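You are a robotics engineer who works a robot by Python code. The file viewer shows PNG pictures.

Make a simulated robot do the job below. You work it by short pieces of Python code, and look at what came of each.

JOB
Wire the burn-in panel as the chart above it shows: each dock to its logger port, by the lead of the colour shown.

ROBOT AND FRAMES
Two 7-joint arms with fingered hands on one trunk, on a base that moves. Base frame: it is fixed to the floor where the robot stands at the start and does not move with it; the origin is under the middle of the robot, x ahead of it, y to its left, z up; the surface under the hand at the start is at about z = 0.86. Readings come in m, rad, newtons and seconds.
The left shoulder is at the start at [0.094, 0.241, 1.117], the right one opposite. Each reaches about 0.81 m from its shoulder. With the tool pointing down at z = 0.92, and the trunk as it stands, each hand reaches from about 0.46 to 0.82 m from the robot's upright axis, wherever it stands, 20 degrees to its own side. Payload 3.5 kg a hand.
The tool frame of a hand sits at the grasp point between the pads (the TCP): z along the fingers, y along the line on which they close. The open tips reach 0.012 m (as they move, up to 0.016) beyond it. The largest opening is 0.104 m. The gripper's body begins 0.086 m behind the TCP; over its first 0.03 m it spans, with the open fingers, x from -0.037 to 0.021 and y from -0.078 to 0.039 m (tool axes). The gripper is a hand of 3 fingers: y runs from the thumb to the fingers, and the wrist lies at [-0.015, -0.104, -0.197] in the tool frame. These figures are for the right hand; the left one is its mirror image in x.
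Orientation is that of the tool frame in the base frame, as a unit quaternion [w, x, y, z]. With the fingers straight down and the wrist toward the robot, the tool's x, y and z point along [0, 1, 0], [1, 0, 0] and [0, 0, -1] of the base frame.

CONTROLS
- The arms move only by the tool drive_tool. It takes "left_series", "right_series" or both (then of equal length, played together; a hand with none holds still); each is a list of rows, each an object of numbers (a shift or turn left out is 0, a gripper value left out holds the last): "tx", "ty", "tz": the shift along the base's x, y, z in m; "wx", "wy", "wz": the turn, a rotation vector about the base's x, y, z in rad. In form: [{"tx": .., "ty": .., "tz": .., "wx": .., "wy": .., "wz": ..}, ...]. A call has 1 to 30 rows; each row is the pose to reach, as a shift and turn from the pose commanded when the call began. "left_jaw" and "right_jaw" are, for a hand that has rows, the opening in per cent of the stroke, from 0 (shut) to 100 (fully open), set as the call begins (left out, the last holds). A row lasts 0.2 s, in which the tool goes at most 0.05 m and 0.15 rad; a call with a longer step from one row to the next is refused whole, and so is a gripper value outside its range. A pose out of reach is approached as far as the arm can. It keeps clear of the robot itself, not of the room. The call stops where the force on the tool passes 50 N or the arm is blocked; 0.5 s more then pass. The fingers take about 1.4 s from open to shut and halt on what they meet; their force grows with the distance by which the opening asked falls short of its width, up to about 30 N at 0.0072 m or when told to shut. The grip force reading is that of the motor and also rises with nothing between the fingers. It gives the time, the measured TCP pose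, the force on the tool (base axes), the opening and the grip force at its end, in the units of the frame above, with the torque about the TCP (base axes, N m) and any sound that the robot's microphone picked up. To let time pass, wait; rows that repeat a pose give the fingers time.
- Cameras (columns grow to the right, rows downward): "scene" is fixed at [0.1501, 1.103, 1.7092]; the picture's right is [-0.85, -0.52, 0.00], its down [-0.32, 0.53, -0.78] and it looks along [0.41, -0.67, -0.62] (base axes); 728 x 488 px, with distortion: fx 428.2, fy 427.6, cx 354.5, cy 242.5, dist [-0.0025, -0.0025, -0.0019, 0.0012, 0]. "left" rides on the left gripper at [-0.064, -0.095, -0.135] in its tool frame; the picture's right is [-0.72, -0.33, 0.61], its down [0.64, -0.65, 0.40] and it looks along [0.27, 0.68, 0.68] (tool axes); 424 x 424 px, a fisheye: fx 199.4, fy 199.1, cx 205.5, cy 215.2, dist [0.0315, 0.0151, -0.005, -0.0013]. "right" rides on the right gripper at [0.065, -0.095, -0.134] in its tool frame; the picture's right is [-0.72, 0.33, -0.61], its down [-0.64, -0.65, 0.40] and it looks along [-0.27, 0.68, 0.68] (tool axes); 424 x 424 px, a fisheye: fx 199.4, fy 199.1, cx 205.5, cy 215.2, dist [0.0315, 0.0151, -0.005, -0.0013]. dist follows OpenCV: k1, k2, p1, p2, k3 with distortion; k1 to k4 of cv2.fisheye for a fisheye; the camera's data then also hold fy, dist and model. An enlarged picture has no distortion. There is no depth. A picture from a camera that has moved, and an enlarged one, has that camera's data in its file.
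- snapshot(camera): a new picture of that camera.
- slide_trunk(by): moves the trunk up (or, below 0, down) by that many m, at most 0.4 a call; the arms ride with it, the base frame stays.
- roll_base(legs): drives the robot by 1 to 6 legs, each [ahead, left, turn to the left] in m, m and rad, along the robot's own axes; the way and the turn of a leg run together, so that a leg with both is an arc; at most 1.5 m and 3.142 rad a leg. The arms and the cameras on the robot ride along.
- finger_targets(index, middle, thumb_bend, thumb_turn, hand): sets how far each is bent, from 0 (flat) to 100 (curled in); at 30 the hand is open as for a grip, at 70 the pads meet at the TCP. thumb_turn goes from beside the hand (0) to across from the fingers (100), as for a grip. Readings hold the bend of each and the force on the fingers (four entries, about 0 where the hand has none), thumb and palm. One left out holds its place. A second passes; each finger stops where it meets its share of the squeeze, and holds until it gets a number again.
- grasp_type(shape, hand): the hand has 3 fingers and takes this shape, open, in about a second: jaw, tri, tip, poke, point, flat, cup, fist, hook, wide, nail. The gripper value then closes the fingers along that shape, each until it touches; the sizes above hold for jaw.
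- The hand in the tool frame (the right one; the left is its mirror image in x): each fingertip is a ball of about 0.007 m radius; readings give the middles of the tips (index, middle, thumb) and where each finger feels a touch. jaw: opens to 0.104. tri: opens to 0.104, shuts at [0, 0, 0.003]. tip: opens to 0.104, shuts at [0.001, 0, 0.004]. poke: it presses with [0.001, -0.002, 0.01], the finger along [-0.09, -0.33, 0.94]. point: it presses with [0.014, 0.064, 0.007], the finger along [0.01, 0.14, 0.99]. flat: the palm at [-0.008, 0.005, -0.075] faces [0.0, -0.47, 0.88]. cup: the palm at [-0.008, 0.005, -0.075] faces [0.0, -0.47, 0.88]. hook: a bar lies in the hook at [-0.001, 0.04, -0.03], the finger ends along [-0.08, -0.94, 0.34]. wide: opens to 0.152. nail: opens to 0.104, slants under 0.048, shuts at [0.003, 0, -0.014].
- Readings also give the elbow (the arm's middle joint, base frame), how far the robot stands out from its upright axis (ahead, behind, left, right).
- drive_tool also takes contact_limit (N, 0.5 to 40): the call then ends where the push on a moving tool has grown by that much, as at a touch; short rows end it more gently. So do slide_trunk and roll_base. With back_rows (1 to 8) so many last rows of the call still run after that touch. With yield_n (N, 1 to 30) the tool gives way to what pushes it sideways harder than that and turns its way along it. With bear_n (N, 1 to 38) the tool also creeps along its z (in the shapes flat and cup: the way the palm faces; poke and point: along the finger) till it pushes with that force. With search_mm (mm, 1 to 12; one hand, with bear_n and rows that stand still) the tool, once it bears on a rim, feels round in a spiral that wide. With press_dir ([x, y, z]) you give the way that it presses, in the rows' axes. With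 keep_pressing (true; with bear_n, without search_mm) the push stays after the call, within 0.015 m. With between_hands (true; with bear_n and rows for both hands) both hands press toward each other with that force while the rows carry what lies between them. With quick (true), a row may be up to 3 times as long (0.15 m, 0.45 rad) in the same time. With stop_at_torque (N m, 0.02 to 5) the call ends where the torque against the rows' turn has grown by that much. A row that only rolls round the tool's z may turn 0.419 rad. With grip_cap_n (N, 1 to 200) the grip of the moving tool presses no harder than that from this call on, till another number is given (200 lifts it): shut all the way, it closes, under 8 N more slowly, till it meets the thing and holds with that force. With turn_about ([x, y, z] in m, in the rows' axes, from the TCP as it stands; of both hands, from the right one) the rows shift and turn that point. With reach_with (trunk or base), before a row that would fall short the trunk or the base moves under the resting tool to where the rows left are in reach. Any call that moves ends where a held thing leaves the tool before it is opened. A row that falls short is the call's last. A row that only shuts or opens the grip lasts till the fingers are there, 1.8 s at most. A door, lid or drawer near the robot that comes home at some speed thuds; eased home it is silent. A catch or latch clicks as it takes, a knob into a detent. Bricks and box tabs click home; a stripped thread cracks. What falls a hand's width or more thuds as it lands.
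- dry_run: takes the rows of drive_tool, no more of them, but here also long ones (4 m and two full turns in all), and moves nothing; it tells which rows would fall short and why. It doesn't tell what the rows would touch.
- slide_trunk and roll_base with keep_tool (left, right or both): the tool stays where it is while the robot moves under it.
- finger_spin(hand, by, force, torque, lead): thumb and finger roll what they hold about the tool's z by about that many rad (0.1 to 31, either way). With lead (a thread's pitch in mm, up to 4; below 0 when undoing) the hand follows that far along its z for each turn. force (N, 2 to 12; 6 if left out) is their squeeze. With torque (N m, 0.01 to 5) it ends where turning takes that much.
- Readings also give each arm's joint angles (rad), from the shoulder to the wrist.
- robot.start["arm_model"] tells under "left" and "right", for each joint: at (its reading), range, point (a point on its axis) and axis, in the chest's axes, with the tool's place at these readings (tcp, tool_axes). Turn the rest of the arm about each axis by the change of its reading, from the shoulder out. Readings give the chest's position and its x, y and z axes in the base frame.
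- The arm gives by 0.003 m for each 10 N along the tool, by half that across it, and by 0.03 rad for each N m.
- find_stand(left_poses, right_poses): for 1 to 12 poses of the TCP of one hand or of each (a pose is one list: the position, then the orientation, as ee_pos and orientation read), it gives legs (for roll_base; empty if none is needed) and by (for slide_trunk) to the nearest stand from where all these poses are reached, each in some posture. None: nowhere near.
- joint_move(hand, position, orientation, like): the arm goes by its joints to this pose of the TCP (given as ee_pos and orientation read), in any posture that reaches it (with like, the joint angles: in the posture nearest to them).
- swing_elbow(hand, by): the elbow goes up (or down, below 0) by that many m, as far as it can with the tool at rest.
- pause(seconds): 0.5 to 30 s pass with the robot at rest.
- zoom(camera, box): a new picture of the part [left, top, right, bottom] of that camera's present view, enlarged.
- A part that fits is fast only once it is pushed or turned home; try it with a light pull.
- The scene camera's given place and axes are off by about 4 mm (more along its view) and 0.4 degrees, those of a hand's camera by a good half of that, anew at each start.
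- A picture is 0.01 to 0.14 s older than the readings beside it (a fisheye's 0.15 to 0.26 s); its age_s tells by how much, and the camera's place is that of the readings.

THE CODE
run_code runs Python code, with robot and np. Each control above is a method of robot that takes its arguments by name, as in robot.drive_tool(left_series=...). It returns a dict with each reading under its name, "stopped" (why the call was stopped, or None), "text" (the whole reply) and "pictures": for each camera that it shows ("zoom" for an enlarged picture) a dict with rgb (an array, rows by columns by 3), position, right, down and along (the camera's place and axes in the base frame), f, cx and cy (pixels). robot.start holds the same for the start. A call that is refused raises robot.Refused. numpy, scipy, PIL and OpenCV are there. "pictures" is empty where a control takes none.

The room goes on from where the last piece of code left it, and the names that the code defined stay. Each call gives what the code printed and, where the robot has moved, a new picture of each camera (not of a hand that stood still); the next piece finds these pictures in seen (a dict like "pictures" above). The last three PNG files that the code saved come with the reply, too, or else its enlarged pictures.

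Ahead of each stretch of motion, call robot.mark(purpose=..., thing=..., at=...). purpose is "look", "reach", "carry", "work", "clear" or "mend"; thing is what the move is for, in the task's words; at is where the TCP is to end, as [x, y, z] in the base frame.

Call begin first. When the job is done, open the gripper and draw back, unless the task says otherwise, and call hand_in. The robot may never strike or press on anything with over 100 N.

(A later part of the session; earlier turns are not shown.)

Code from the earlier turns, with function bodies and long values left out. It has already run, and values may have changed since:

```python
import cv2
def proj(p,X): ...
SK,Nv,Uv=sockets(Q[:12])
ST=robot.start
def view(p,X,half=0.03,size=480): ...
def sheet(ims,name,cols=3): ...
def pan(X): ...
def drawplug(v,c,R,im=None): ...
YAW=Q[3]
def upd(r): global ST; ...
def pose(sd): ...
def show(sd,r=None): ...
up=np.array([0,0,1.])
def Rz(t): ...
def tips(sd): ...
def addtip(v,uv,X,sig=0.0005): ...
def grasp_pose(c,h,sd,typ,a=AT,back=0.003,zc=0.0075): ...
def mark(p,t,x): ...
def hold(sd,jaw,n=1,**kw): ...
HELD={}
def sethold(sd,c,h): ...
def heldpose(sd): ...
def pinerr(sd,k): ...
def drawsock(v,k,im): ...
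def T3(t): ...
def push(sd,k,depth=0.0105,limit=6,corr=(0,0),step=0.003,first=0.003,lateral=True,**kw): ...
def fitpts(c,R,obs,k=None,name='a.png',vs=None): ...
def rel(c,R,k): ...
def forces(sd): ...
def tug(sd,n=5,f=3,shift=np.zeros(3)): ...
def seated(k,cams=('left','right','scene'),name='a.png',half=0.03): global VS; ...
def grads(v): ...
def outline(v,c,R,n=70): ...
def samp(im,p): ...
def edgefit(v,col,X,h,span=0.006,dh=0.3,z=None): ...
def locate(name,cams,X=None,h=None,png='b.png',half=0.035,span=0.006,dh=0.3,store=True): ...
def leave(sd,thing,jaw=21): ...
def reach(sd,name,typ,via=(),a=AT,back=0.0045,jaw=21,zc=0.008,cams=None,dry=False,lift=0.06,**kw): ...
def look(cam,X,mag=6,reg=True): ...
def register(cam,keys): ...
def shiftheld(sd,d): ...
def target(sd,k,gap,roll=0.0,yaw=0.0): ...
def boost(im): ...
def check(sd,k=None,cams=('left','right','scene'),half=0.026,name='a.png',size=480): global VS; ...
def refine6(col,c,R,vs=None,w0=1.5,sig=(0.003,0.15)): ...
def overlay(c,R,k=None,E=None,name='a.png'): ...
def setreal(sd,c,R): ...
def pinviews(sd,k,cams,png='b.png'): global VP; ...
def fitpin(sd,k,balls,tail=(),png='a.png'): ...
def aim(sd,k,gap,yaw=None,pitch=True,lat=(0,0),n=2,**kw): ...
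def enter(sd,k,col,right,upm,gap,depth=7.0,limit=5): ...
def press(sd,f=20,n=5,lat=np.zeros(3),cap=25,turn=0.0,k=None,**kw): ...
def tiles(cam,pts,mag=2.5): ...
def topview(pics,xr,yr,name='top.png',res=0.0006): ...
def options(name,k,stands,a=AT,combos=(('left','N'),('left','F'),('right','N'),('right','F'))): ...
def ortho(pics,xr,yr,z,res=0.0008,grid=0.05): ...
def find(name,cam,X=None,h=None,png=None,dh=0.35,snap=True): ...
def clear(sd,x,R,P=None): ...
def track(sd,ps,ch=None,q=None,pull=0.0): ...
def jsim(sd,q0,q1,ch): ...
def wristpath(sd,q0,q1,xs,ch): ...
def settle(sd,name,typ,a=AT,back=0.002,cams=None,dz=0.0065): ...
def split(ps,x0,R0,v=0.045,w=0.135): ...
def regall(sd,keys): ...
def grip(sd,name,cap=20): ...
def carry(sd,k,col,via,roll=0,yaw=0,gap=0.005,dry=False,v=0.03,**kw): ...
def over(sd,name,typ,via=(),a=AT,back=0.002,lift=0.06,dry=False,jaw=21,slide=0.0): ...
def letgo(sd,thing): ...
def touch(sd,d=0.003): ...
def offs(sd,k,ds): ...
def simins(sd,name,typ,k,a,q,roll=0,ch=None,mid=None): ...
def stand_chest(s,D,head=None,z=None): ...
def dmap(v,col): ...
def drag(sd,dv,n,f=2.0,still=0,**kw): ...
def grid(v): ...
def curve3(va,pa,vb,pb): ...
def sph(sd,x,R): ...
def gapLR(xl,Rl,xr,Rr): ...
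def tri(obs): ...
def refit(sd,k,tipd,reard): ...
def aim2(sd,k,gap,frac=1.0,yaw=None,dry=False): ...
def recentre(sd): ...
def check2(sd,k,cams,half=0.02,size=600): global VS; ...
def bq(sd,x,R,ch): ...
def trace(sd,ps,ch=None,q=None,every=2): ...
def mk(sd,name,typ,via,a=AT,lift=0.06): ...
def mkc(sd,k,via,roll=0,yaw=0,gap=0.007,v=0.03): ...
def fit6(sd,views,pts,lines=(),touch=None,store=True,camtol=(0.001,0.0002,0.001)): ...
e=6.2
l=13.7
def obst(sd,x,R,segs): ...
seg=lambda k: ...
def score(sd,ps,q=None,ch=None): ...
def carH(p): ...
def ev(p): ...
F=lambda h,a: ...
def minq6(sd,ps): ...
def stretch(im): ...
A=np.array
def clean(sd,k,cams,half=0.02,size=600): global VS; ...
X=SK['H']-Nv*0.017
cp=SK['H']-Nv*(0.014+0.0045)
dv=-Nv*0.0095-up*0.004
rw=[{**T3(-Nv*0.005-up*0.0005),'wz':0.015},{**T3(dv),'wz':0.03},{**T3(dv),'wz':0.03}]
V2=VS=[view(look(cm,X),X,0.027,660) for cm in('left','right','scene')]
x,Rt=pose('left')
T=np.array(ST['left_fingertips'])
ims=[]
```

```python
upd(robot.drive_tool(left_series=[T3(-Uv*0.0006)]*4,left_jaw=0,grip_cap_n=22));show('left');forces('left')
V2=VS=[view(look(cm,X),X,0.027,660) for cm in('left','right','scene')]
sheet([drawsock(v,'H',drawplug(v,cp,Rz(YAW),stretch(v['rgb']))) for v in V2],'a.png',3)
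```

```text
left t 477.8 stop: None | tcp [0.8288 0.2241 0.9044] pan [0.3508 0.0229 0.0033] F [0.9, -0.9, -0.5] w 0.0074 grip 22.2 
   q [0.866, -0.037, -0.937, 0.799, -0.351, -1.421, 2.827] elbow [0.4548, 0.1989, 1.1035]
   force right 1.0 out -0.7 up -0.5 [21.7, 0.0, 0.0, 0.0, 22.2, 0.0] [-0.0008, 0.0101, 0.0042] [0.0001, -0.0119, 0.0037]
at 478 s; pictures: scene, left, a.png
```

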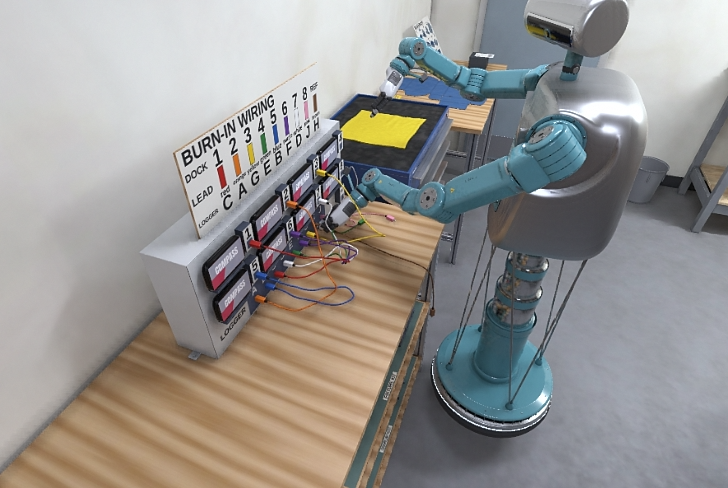

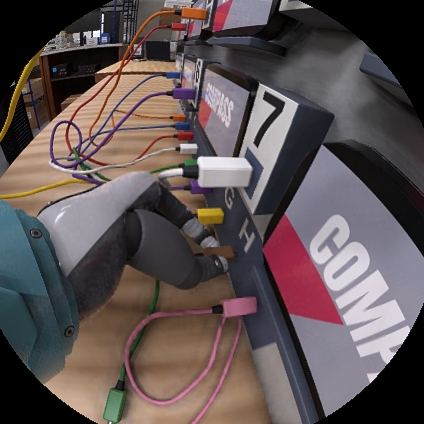

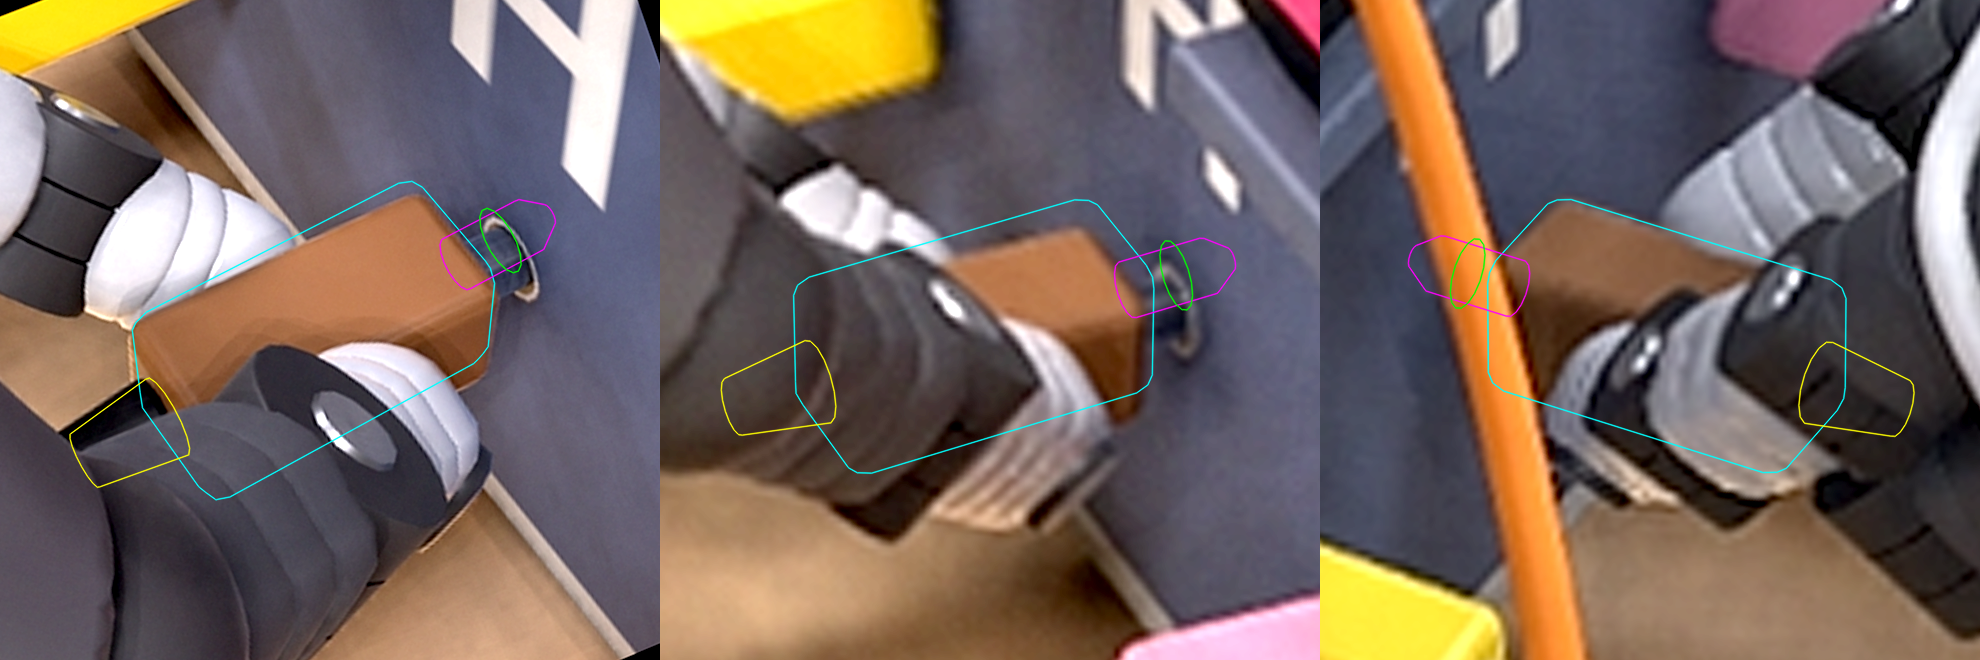

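```python
mark('work','press the brown plug into H',pose('left')[0]+Nv*0.005)
ok=press('left',19,n=6,turn=0.02,lat=Uv*0.0006,k='H');print(ok)
register('right','48R');seated('H',name='a.png')
```

```text
left t 479.3 stop: None | tcp [0.8352 0.2255 0.9047] pan [0.3505 0.0163 0.0036] F [-15.9, -3.5, 2.5] w 0.0061 grip 24.9 
   q [0.916, -0.093, -0.923, 0.658, -0.347, -1.381, 2.847] elbow [0.4653, 0.1835, 1.115]
   force right 0.7 out 16.3 up 2.5 [24.2, 0.0, 0.0, 0.1, 25.1, 0.1] [-0.0008, 0.0101, 0.0042] [0.0051, -0.0093, 0.0018]
   went 6.5 mm
False
  register right ['4', '8', 'R'] shift mm [-0.3  2.3 -0.3] turn mrad [ 1.9 -1.5  0.9] worst 0.3
at 479 s; pictures: scene, left, a.png
```

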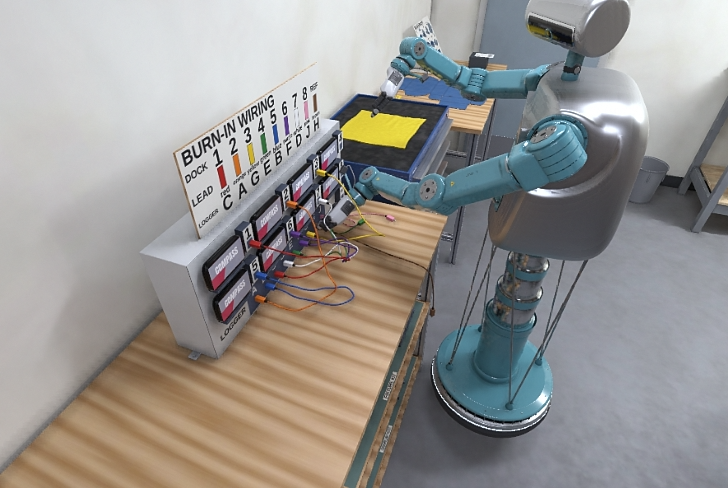

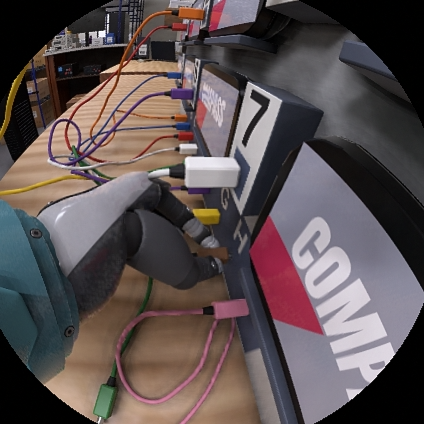

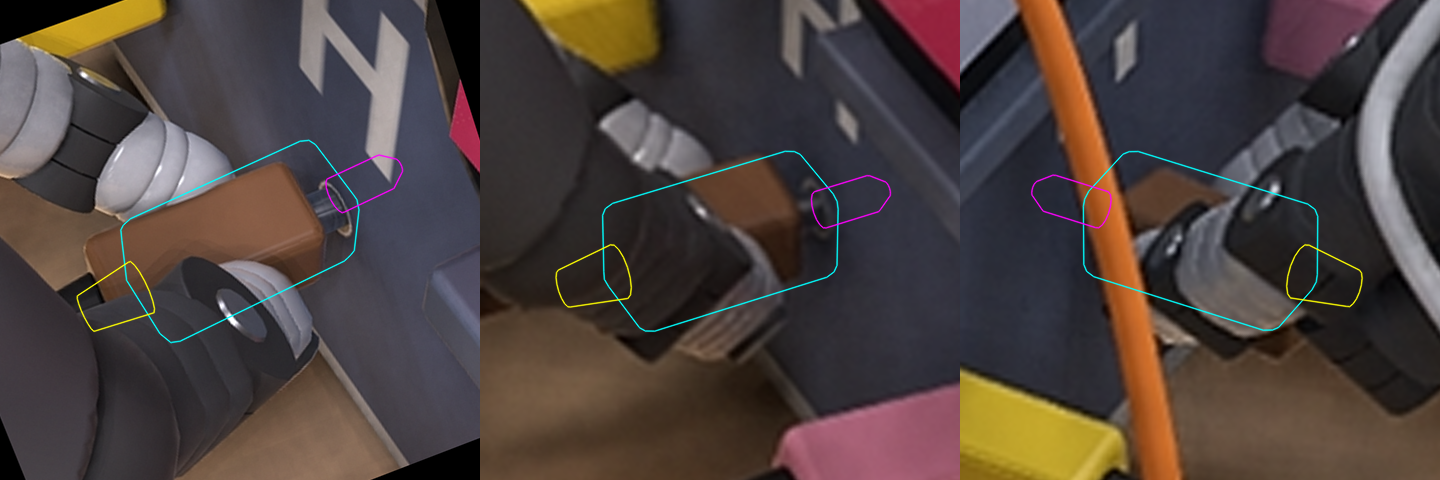

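```python
X=SK['H']-Nv*0.02
V2=VS=[view(look(cm,X),X,0.03,660) for cm in('left','right','scene')]
sheet([stretch(v['rgb']) for v in V2],'a.png',3)
print([proj(v,SK['H']).round(1) for v in V2])
for v in V2: print([((proj(v,X+d*0.001)-proj(v,X))).round(1) for d in(Uv,up,Nv)])
```

```text
[array([521.3, 249.5]), array([526.2, 271.3]), array([136.3, 270. ])]
[array([5. , 8.2]), array([ 0. , -6.1]), array([ 9.8, -4.1])]
[array([4.8, 6.2]), array([ 0. , -8.6]), array([ 9.9, -3. ])]
[array([ 5.1, -5.7]), array([ 0. , -8.9]), array([-9.7, -3. ])]
at 479 s; pictures: a.png
```

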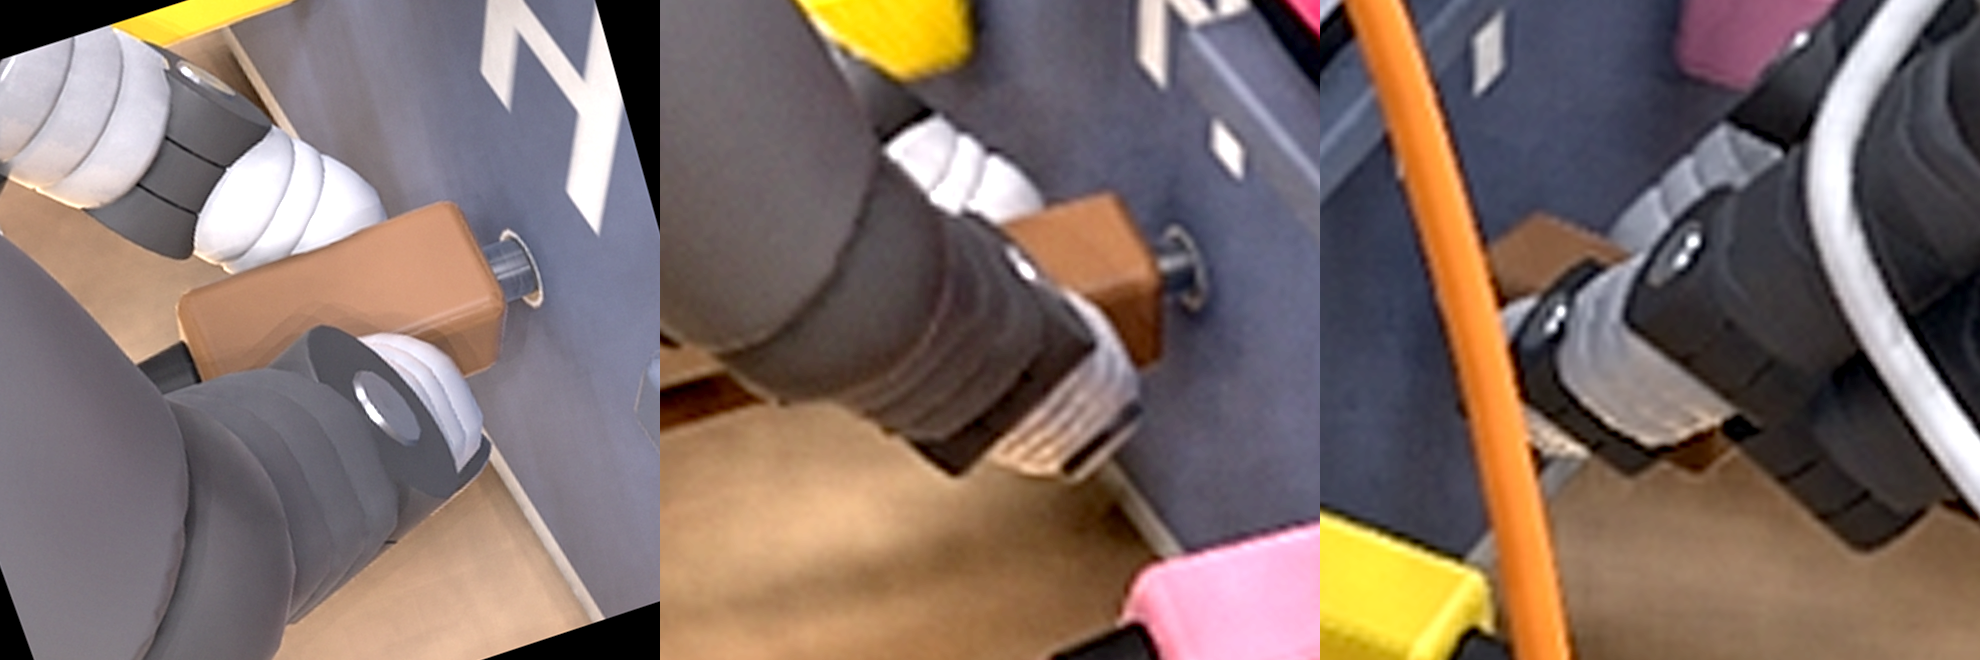

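```python
o0=A([522,268])-A([521.3,249.5]);o1=A([524,269])-A([526.2,271.3])
x,Rt=pose('left');HELD['left']=(Rt.T@(cp-x),Rt.T@Rz(YAW))
pts=[(0,(l,e,e),A([450,201])-o0),(0,(l,-e,e),A([501,302])-o0),(0,(l,-e,-e),A([498,364])-o0),(0,(-l,e,e),A([182,297])-o0),(0,(18.7,0,0),A([521.3,249.5])),
     (1,(l,e,e),A([453,192])-o1),(1,(l,-e,e),A([499,262])-o1),(1,(l,-e,-e),A([501,355])-o1),(1,(18.7,0,0),A([526.2,271.3])),
     (2,(l,-e,e),(218,213)),(2,(-l,e,-e),(382,473))]
lines=[(2,(-l,-e,e),(l,-e,e),(305,255)),(2,(l,e,e),(l,-e,e),(170,245)),(1,(-l,e,e),(l,e,e),(345,225)-o1)]
c,R=fit6('left',V2,pts,lines,camtol=(0.0003,0.0002,0.0002));pinerr('left','H')
print('centre',(pan(c)*1e3).round(1))
sheet([drawsock(v,'H',drawplug(v,c,R,stretch(v['rgb']))) for v in V2],'a.png',3)
```

```text
res [-0.  -1.4  1.8  0.   0.3  0.9 -2.3  0.2  0.2 -0.9 -0.7 -1.1  1.1  2.6  0.2  4.   0.5 -1.  -2.1 -0.4  1.3  3.4 -2.   0.1  2.6] cam [-0.1 -0.2 -0.3 -0.   0.1  0.1  0.  -0.   0. ]
roll 4.2 deg (left side up +)
held [0.0043 0.0032 0.0023]
   pin tip: right -0.8, gap -5.6, up -0.5 mm; axis right 3.5 up 2.2 deg
centre [347.9  17.9  -1.4]
at 479 s; pictures: a.png
```

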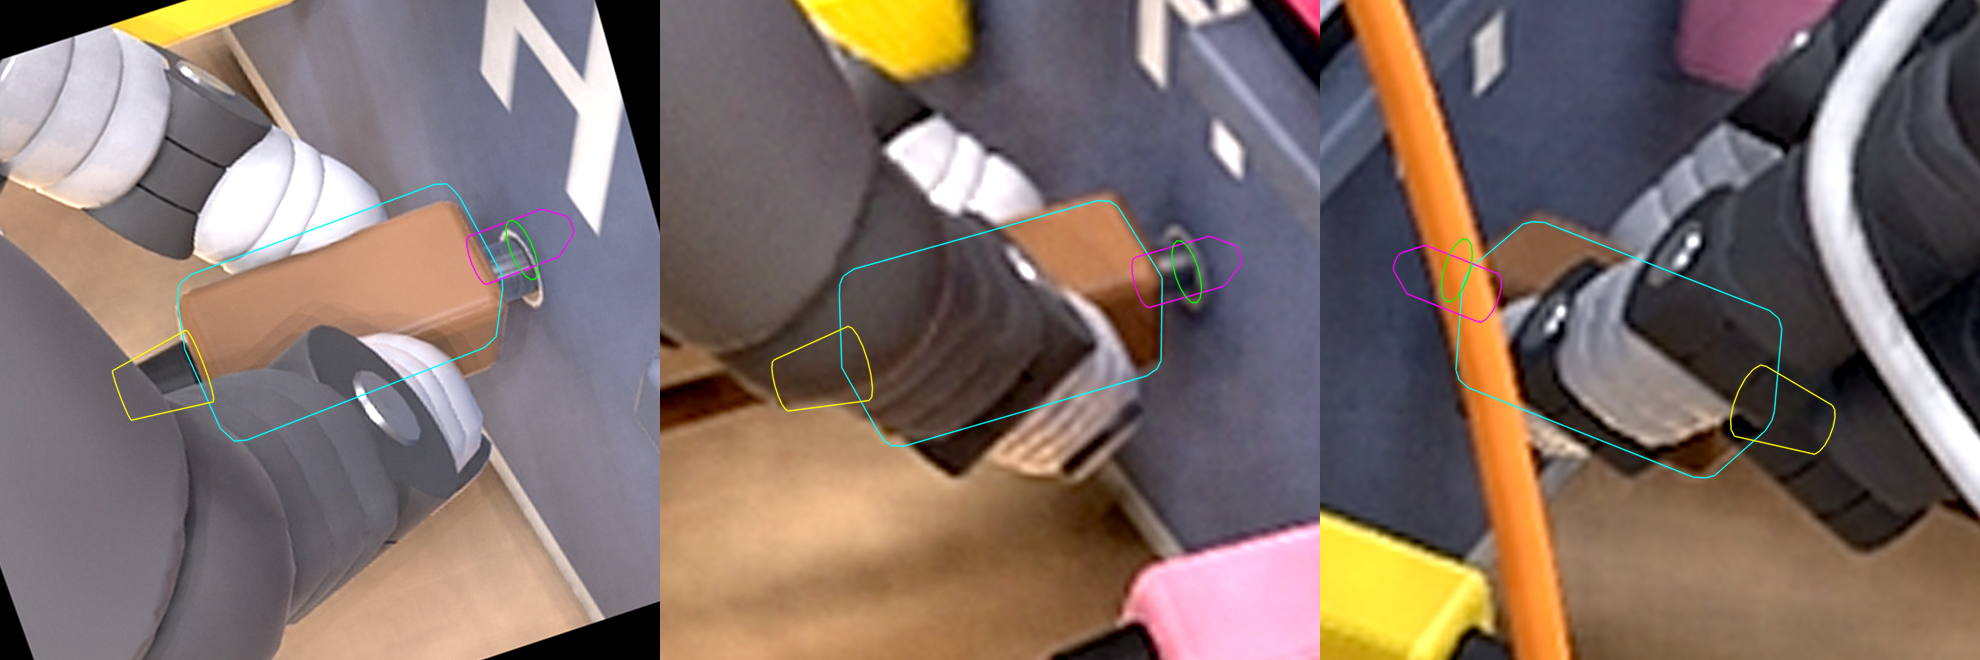

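```python
ok=press('left',21,n=6,turn=0.04,lat=Uv*0.0009+up*0.0009,k='H');print(ok)
register('right','48R');seated('H',name='a.png')
```

```text
left t 480.7 stop: None | tcp [0.8386 0.2253 0.905 ] pan [0.3513 0.013  0.0039] F [-20.4, -0.2, 4.6] w 0.0061 grip 25.2 
   q [0.977, -0.173, -0.911, 0.471, -0.351, -1.333, 2.901] elbow [0.4774, 0.1632, 1.1347]
   force right -3.4 out 20.1 up 4.6 [26.6, 0.0, 0.0, 0.1, 25.1, 0.0] [-0.0011, 0.0112, 0.0038] [0.0084, -0.008, 0.0012]
   went 3.3 mm
False
  register right ['4', '8', 'R'] shift mm [-0.4  2.8 -0.5] turn mrad [ 1.5 -2.2  0.9] worst 0.4
at 481 s; pictures: scene, left, a.png
```

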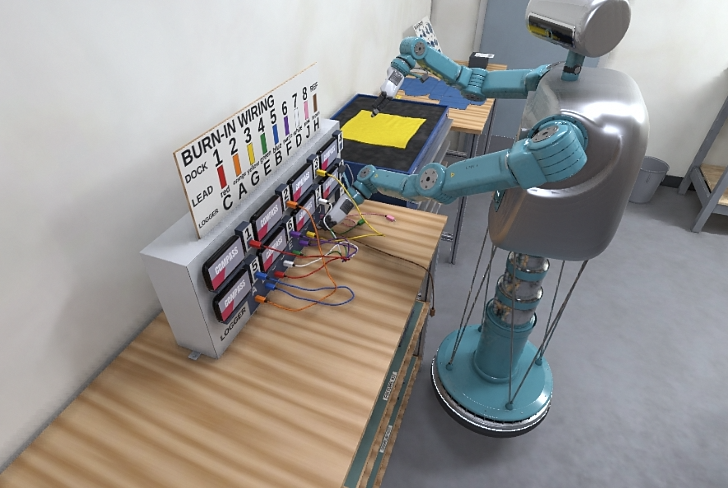

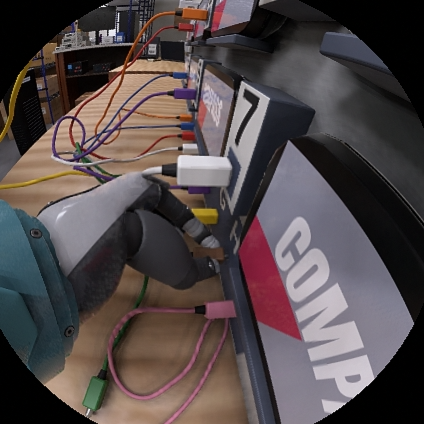

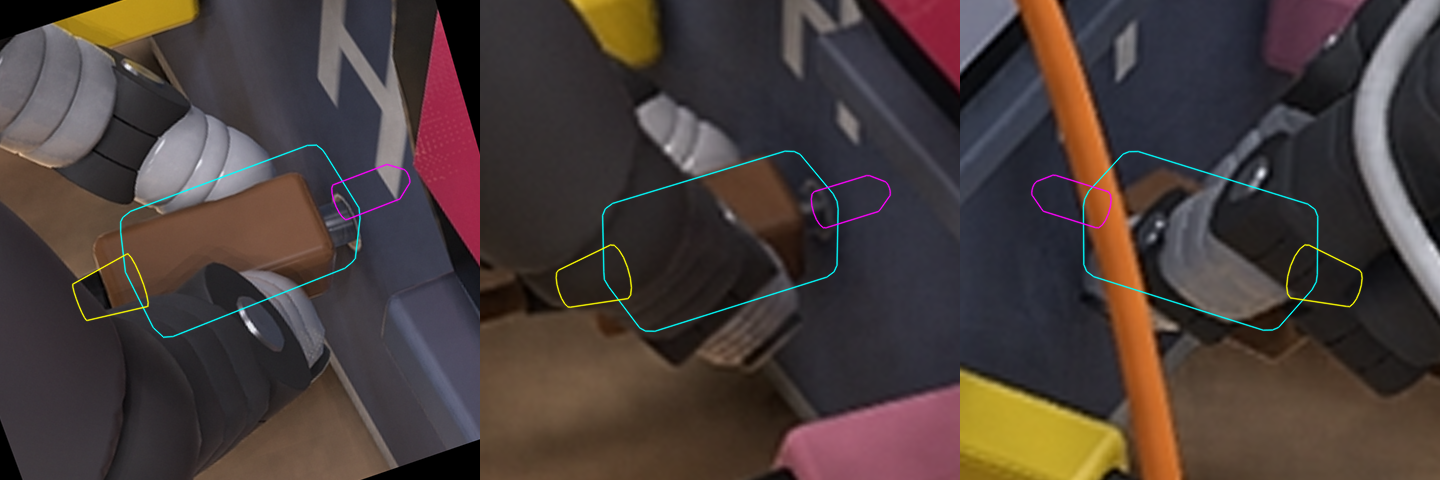

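```python
def sweep(sd,f,lat,n=7):
    x0=pose(sd)[0];rw=[T3(lat*(i+1)/n) for i in range(n)]
    r=upd(robot.drive_tool(**{sd+'_series':rw},bear_n=f,press_dir=[float(v) for v in Nv],grip_cap_n=25));show(sd);forces(sd)
    print('   went %.1f mm'%((pose(sd)[0]-x0)@Nv*1000));return 'heard' in r['text'] and 'snap' in r['text']
ok=sweep('left',19,Uv*0.002+up*0.002);print(ok)
register('right','48R');seated('H',name='a.png')
```

```text
left t 482.6 stop: None | tcp [0.8418 0.2264 0.9059] pan [0.3508 0.0097 0.0048] F [-14.6, 1.5, 0.8] w 0.0054 grip 25.2 
   q [0.995, -0.188, -0.908, 0.431, -0.349, -1.316, 2.904] elbow [0.4811, 0.1599, 1.136]
   ! heard: snap
   force right -4.0 out 14.1 up 0.8 [26.6, 0.0, 0.0, 0.0, 24.0, 0.1] [-0.0011, 0.0112, 0.0038] [0.0084, -0.008, 0.0012]
   went 3.3 mm
True
  register right ['4', '8', 'R'] shift mm [-0.5  2.8 -0.5] turn mrad [ 1.6 -2.4  1. ] worst 0.5
at 483 s; pictures: scene, left, a.png
```

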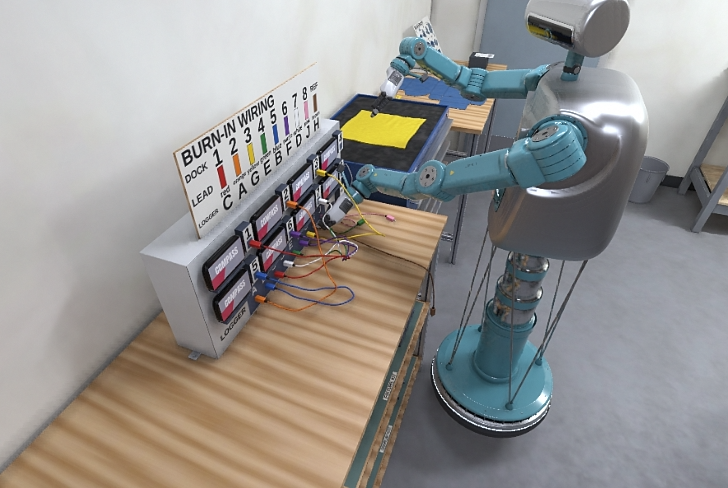

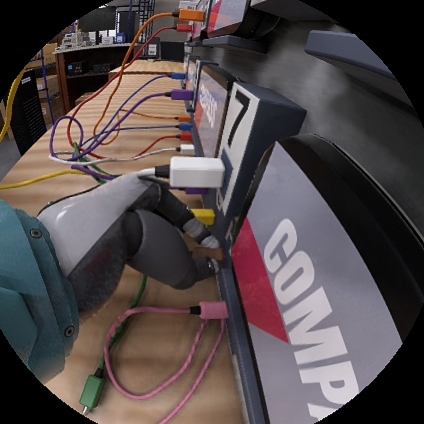

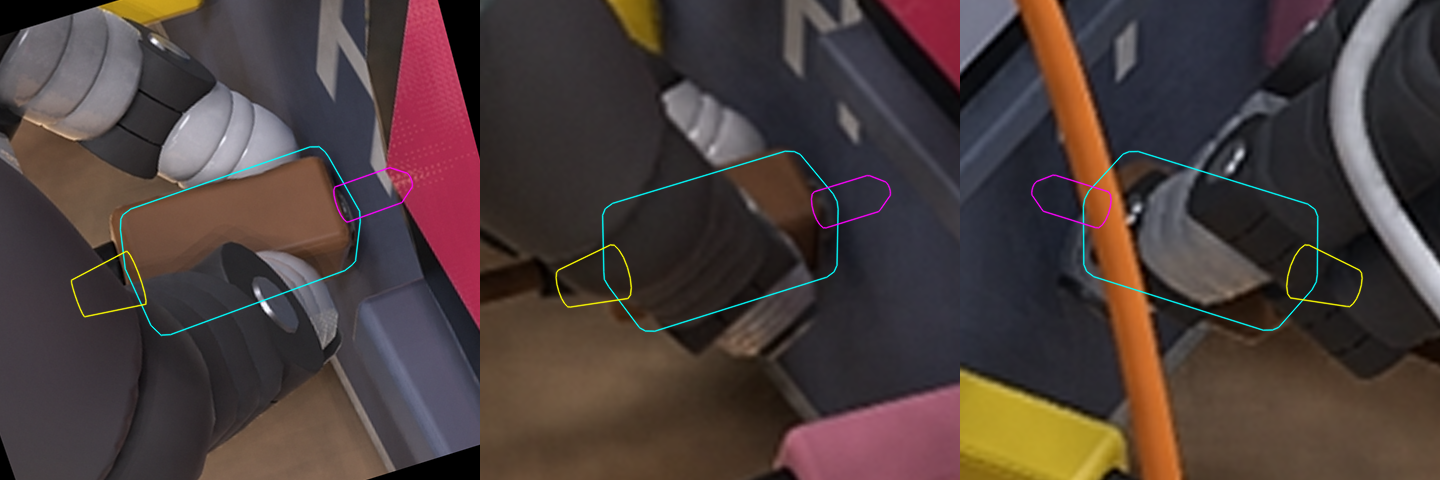

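```python
mark('work','light pull on the brown plug in H',pose('left')[0]-Nv*0.006)
tug('left',n=4,f=2.0,shift=-Uv*0.0005)
register('right','48R')
X=SK['H']-Nv*0.014
V2=VS=[view(look(cm,X),X,0.03,660) for cm in('left','right','scene')]
sheet([stretch(v['rgb']) for v in V2]+[drawplug(v,X,Rz(YAW),stretch(v['rgb'])) for v in V2],'a.png',3)
```

```text
left t 483.8 stop: None | tcp [0.8394 0.2251 0.906 ] pan [0.3517 0.0123 0.0049] F [5.0, 3.9, -2.7] w 0.0036 grip 24.9 
   q [0.946, -0.136, -0.911, 0.574, -0.358, -1.374, 2.883] elbow [0.4719, 0.1759, 1.1218]
   force right -3.0 out -5.6 up -2.7 [27.1, 0.0, 0.0, 0.0, 24.6, 0.0] [-0.0007, 0.0099, 0.0041] [0.006, -0.009, 0.0023]
   mean [5.67, 3.97, -2.47]
  register right ['4', '8', 'R'] shift mm [0.  2.  0.1] turn mrad [ 1.9 -2.8  0.6] worst 0.4
at 484 s; pictures: scene, a.png
```

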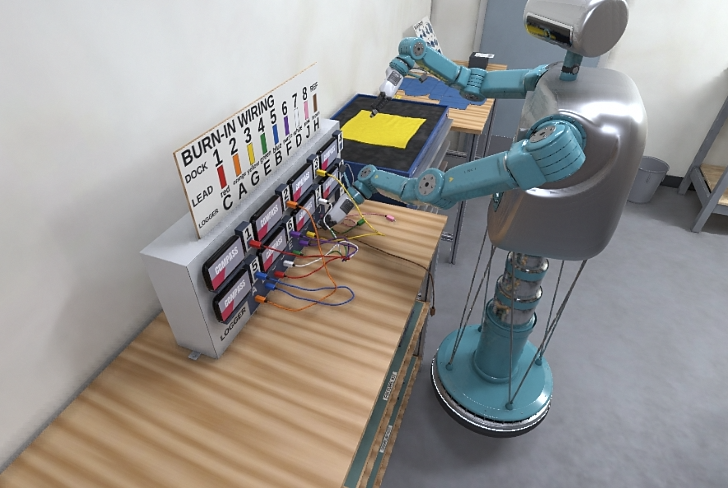

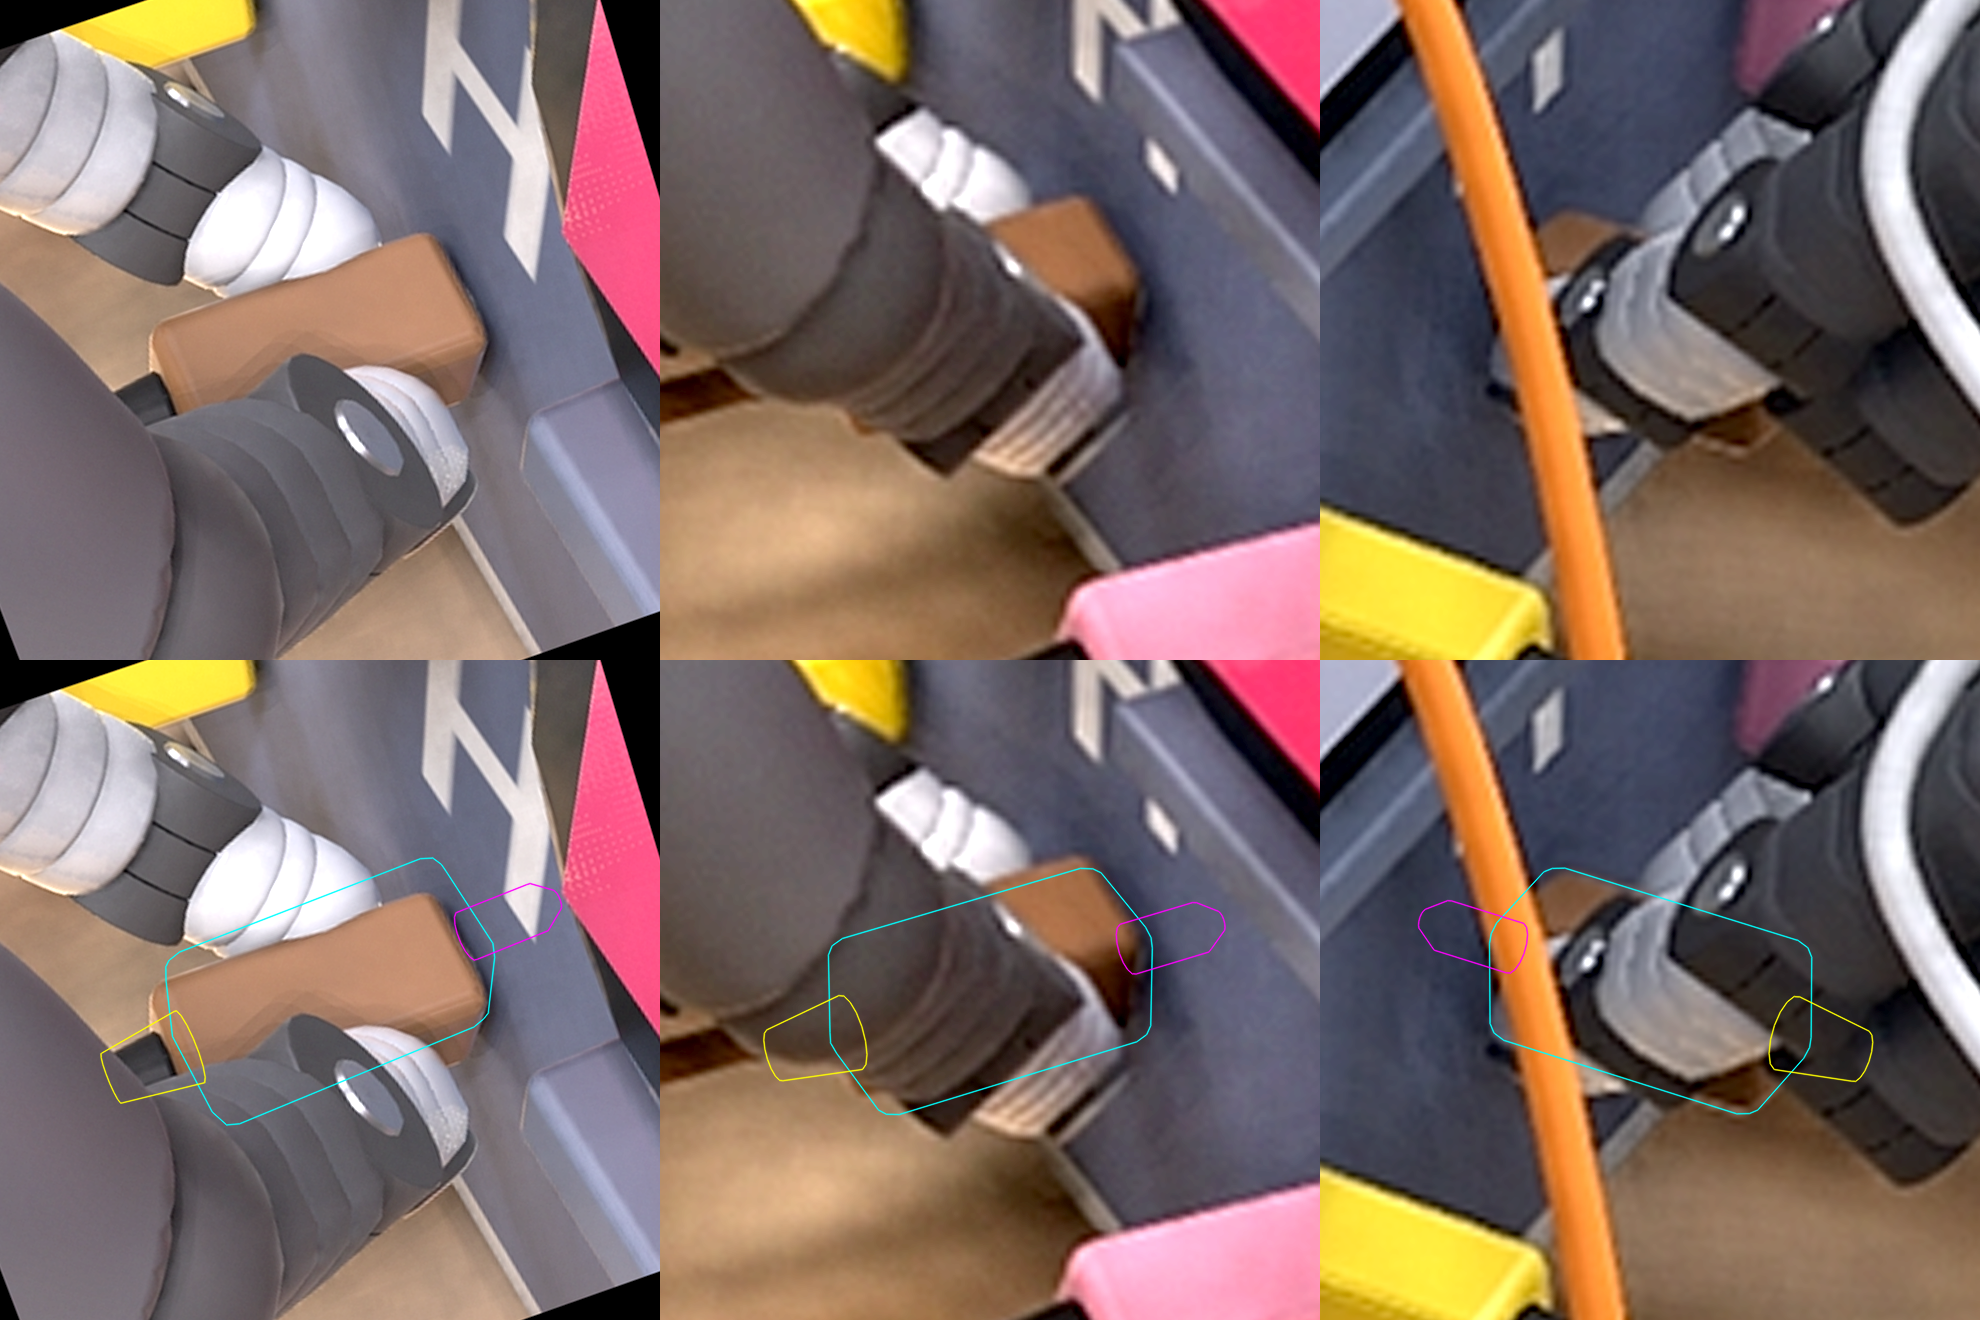

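```python
x,R=pose('left');mark('clear','brown plug in H',x-R[:,2]*0.03)
upd(robot.drive_tool(left_series=[T3(np.zeros(3))]*3+[T3(-Nv*0.004),T3(-Nv*0.008)],left_jaw=18));show('left');forces('left')
register('right','48R')
V2=VS=[view(look(cm,X),X,0.03,660) for cm in('left','right','scene')]
sheet([stretch(v['rgb']) for v in V2]+[drawplug(v,X,Rz(YAW),stretch(v['rgb'])) for v in V2],'a.png',3)
```

```text
left t 486.7 stop: None | tcp [0.8297 0.2218 0.9086] pan [0.3532 0.0224 0.0075] F [-0.3, 0.3, 0.7] w 0.0161 grip 0.1 
   q [0.925, -0.087, -0.988, 0.688, -0.293, -1.442, 2.899] elbow [0.468, 0.186, 1.1161]
   force right -0.3 out 0.2 up 0.7 [0.1, 0.1, 0.1, 0.0, 0.1, 0.0] [-0.0002, 0.0166, 0.0041] [0.0002, -0.0169, 0.0031]
  register right ['4', '8', 'R'] shift mm [-0.2  2.9  0.4] turn mrad [ 2.6 -1.7  0.9] worst 0.4
at 487 s; pictures: scene, left, a.png
```

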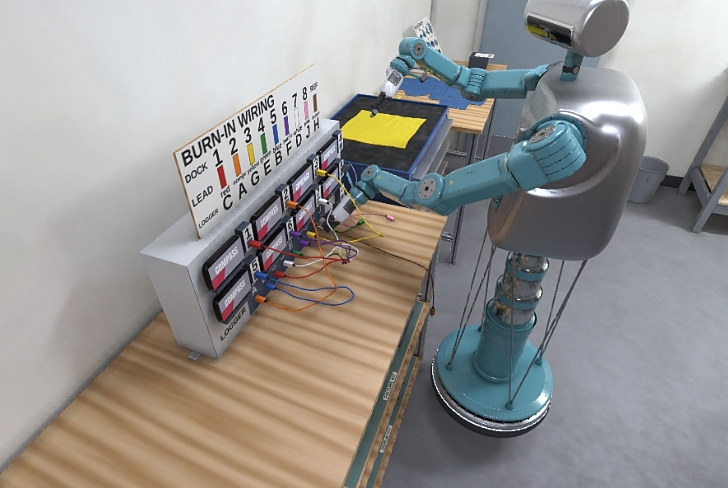

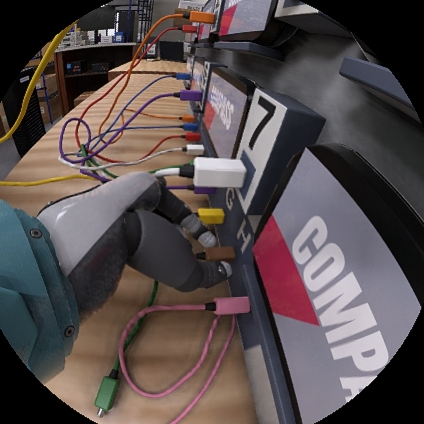

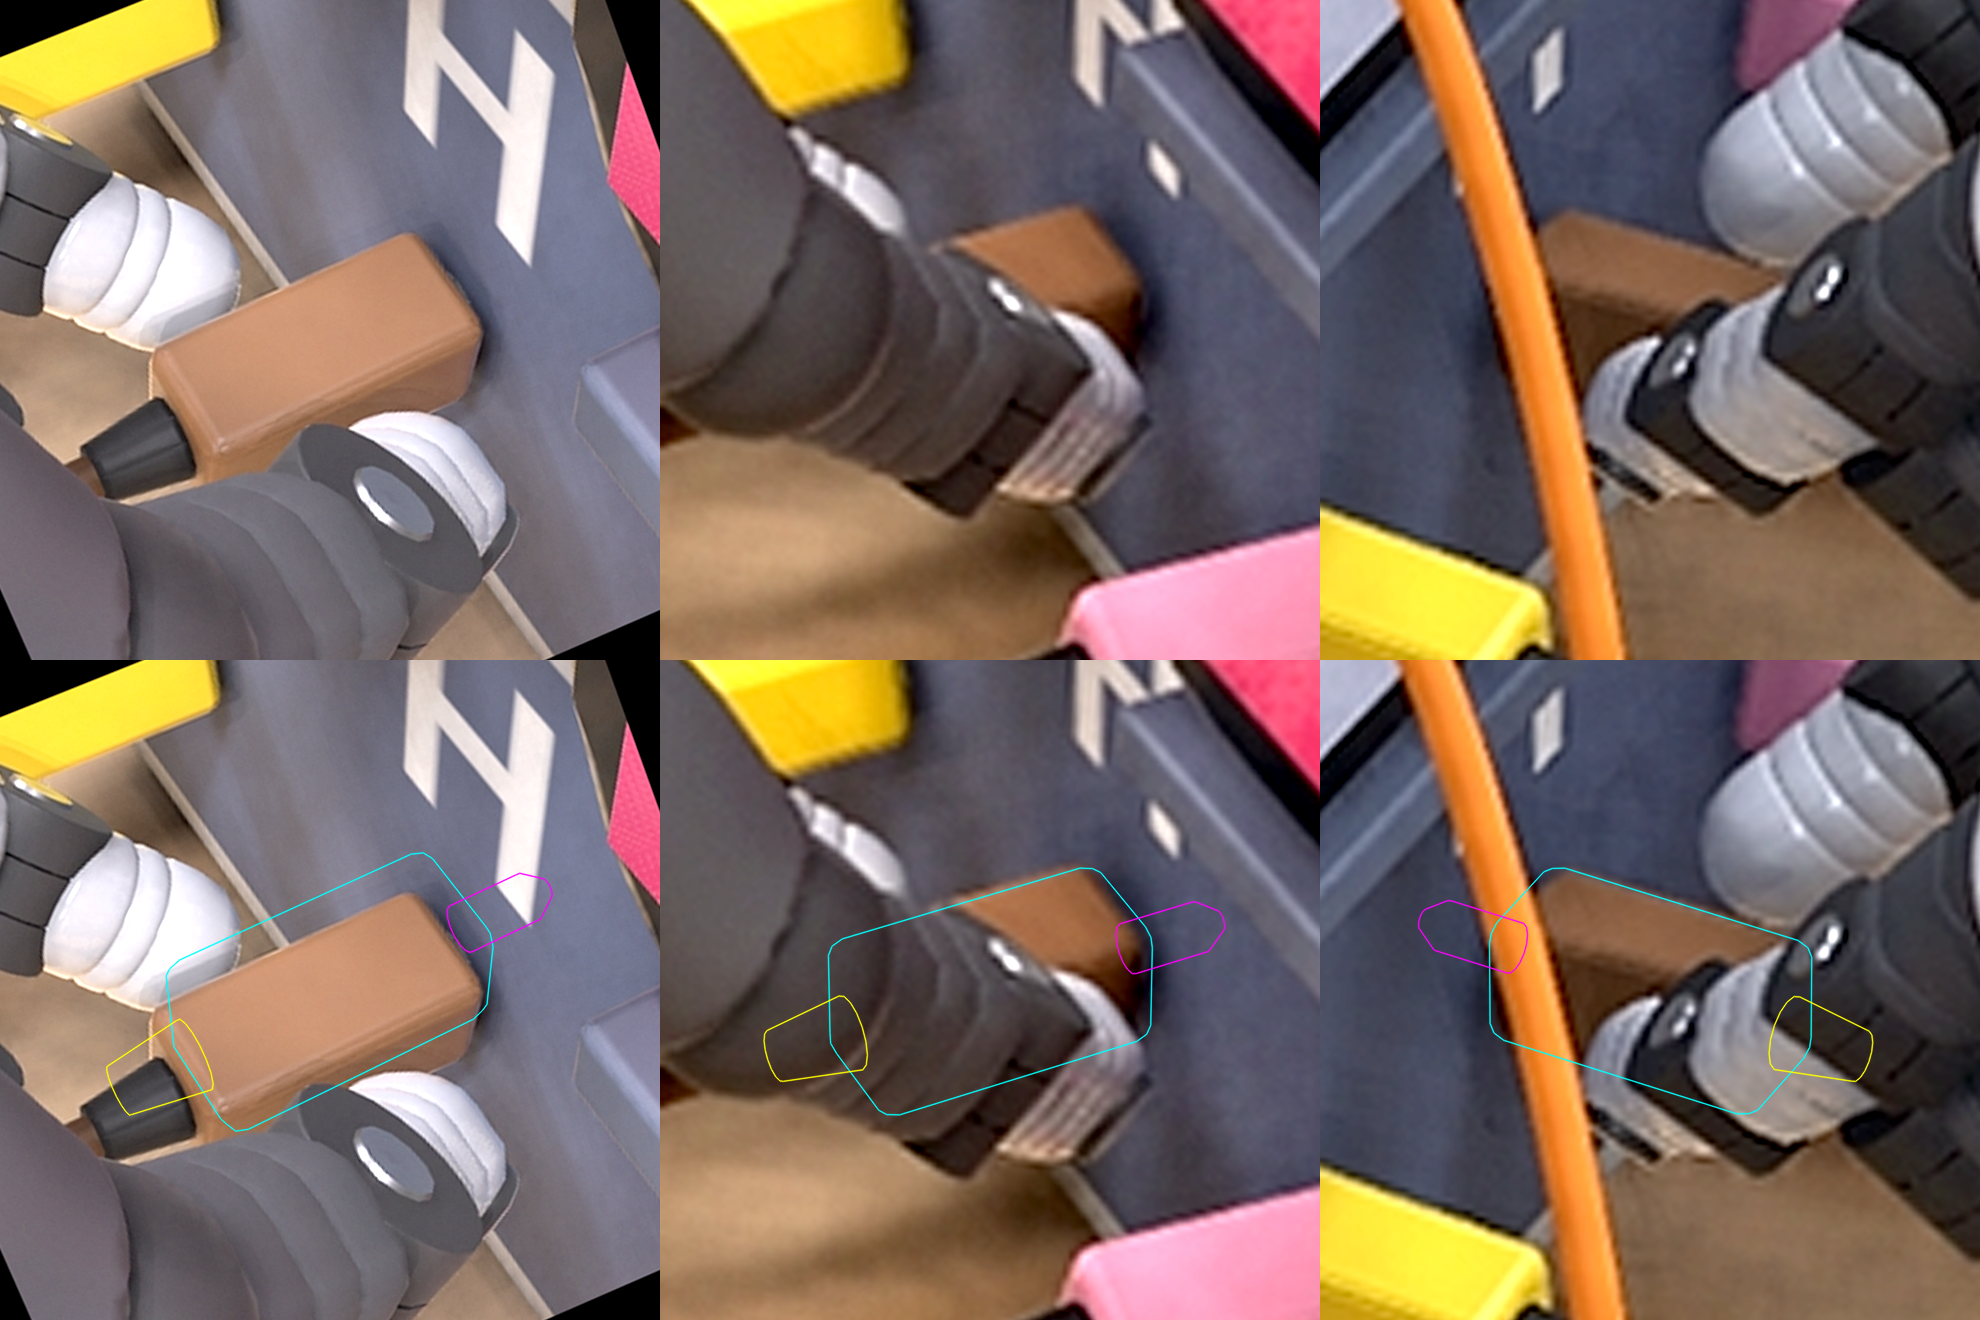

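```python
x,R=pose('left');mark('work','press the brown plug fully home in H',x-up*0.004+Nv*0.002)
dv=-up*0.0045-Uv*0.0012-Nv*0.001
upd(robot.drive_tool(left_series=[T3(dv*0.7),T3(dv)]));
upd(robot.drive_tool(left_series=[T3(np.zeros(3))]*3,left_jaw=0,grip_cap_n=22));show('left');forces('left')
ok=sweep('left',17,Uv*0.0008+up*0.0012,n=6)
register('right','48R')
V2=VS=[view(look(cm,X),X,0.03,660) for cm in('left','right','scene')]
sheet([stretch(v['rgb']) for v in V2]+[drawplug(v,X,Rz(YAW),stretch(v['rgb'])) for v in V2],'a.png',3)
```

```text
left t 489.4 stop: None | tcp [0.8273 0.2228 0.9023] pan [0.3518 0.0246 0.0012] F [0.3, 1.0, -0.5] w 0.0031 grip 22.2 
   q [0.939, -0.08, -1.045, 0.67, -0.241, -1.435, 2.925] elbow [0.4693, 0.1877, 1.117]
   force right -0.9 out -0.5 up -0.5 [21.7, 0.1, 0.0, 0.0, 20.8, 0.0] [-0.0012, 0.0102, 0.0046] [0.0, -0.011, 0.0026]
left t 490.9 stop: None | tcp [0.8347 0.2228 0.9033] pan [0.3531 0.0173 0.0022] F [-14.5, -1.2, 1.9] w 0.0032 grip 25.2 
   q [0.979, -0.133, -1.037, 0.539, -0.236, -1.379, 2.932] elbow [0.4762, 0.1739, 1.1291]
   force right -1.4 out 14.5 up 1.9 [27.6, 0.0, 0.0, 0.1, 26.2, 0.0] [-0.0013, 0.0106, 0.0048] [0.0055, -0.009, 0.0014]
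   went 7.3 mm
  register right ['4', '8', 'R'] shift mm [0.4 1.4 0.4] turn mrad [ 1.4 -3.   0.3] worst 0.6
at 491 s; pictures: scene, left, a.png
```

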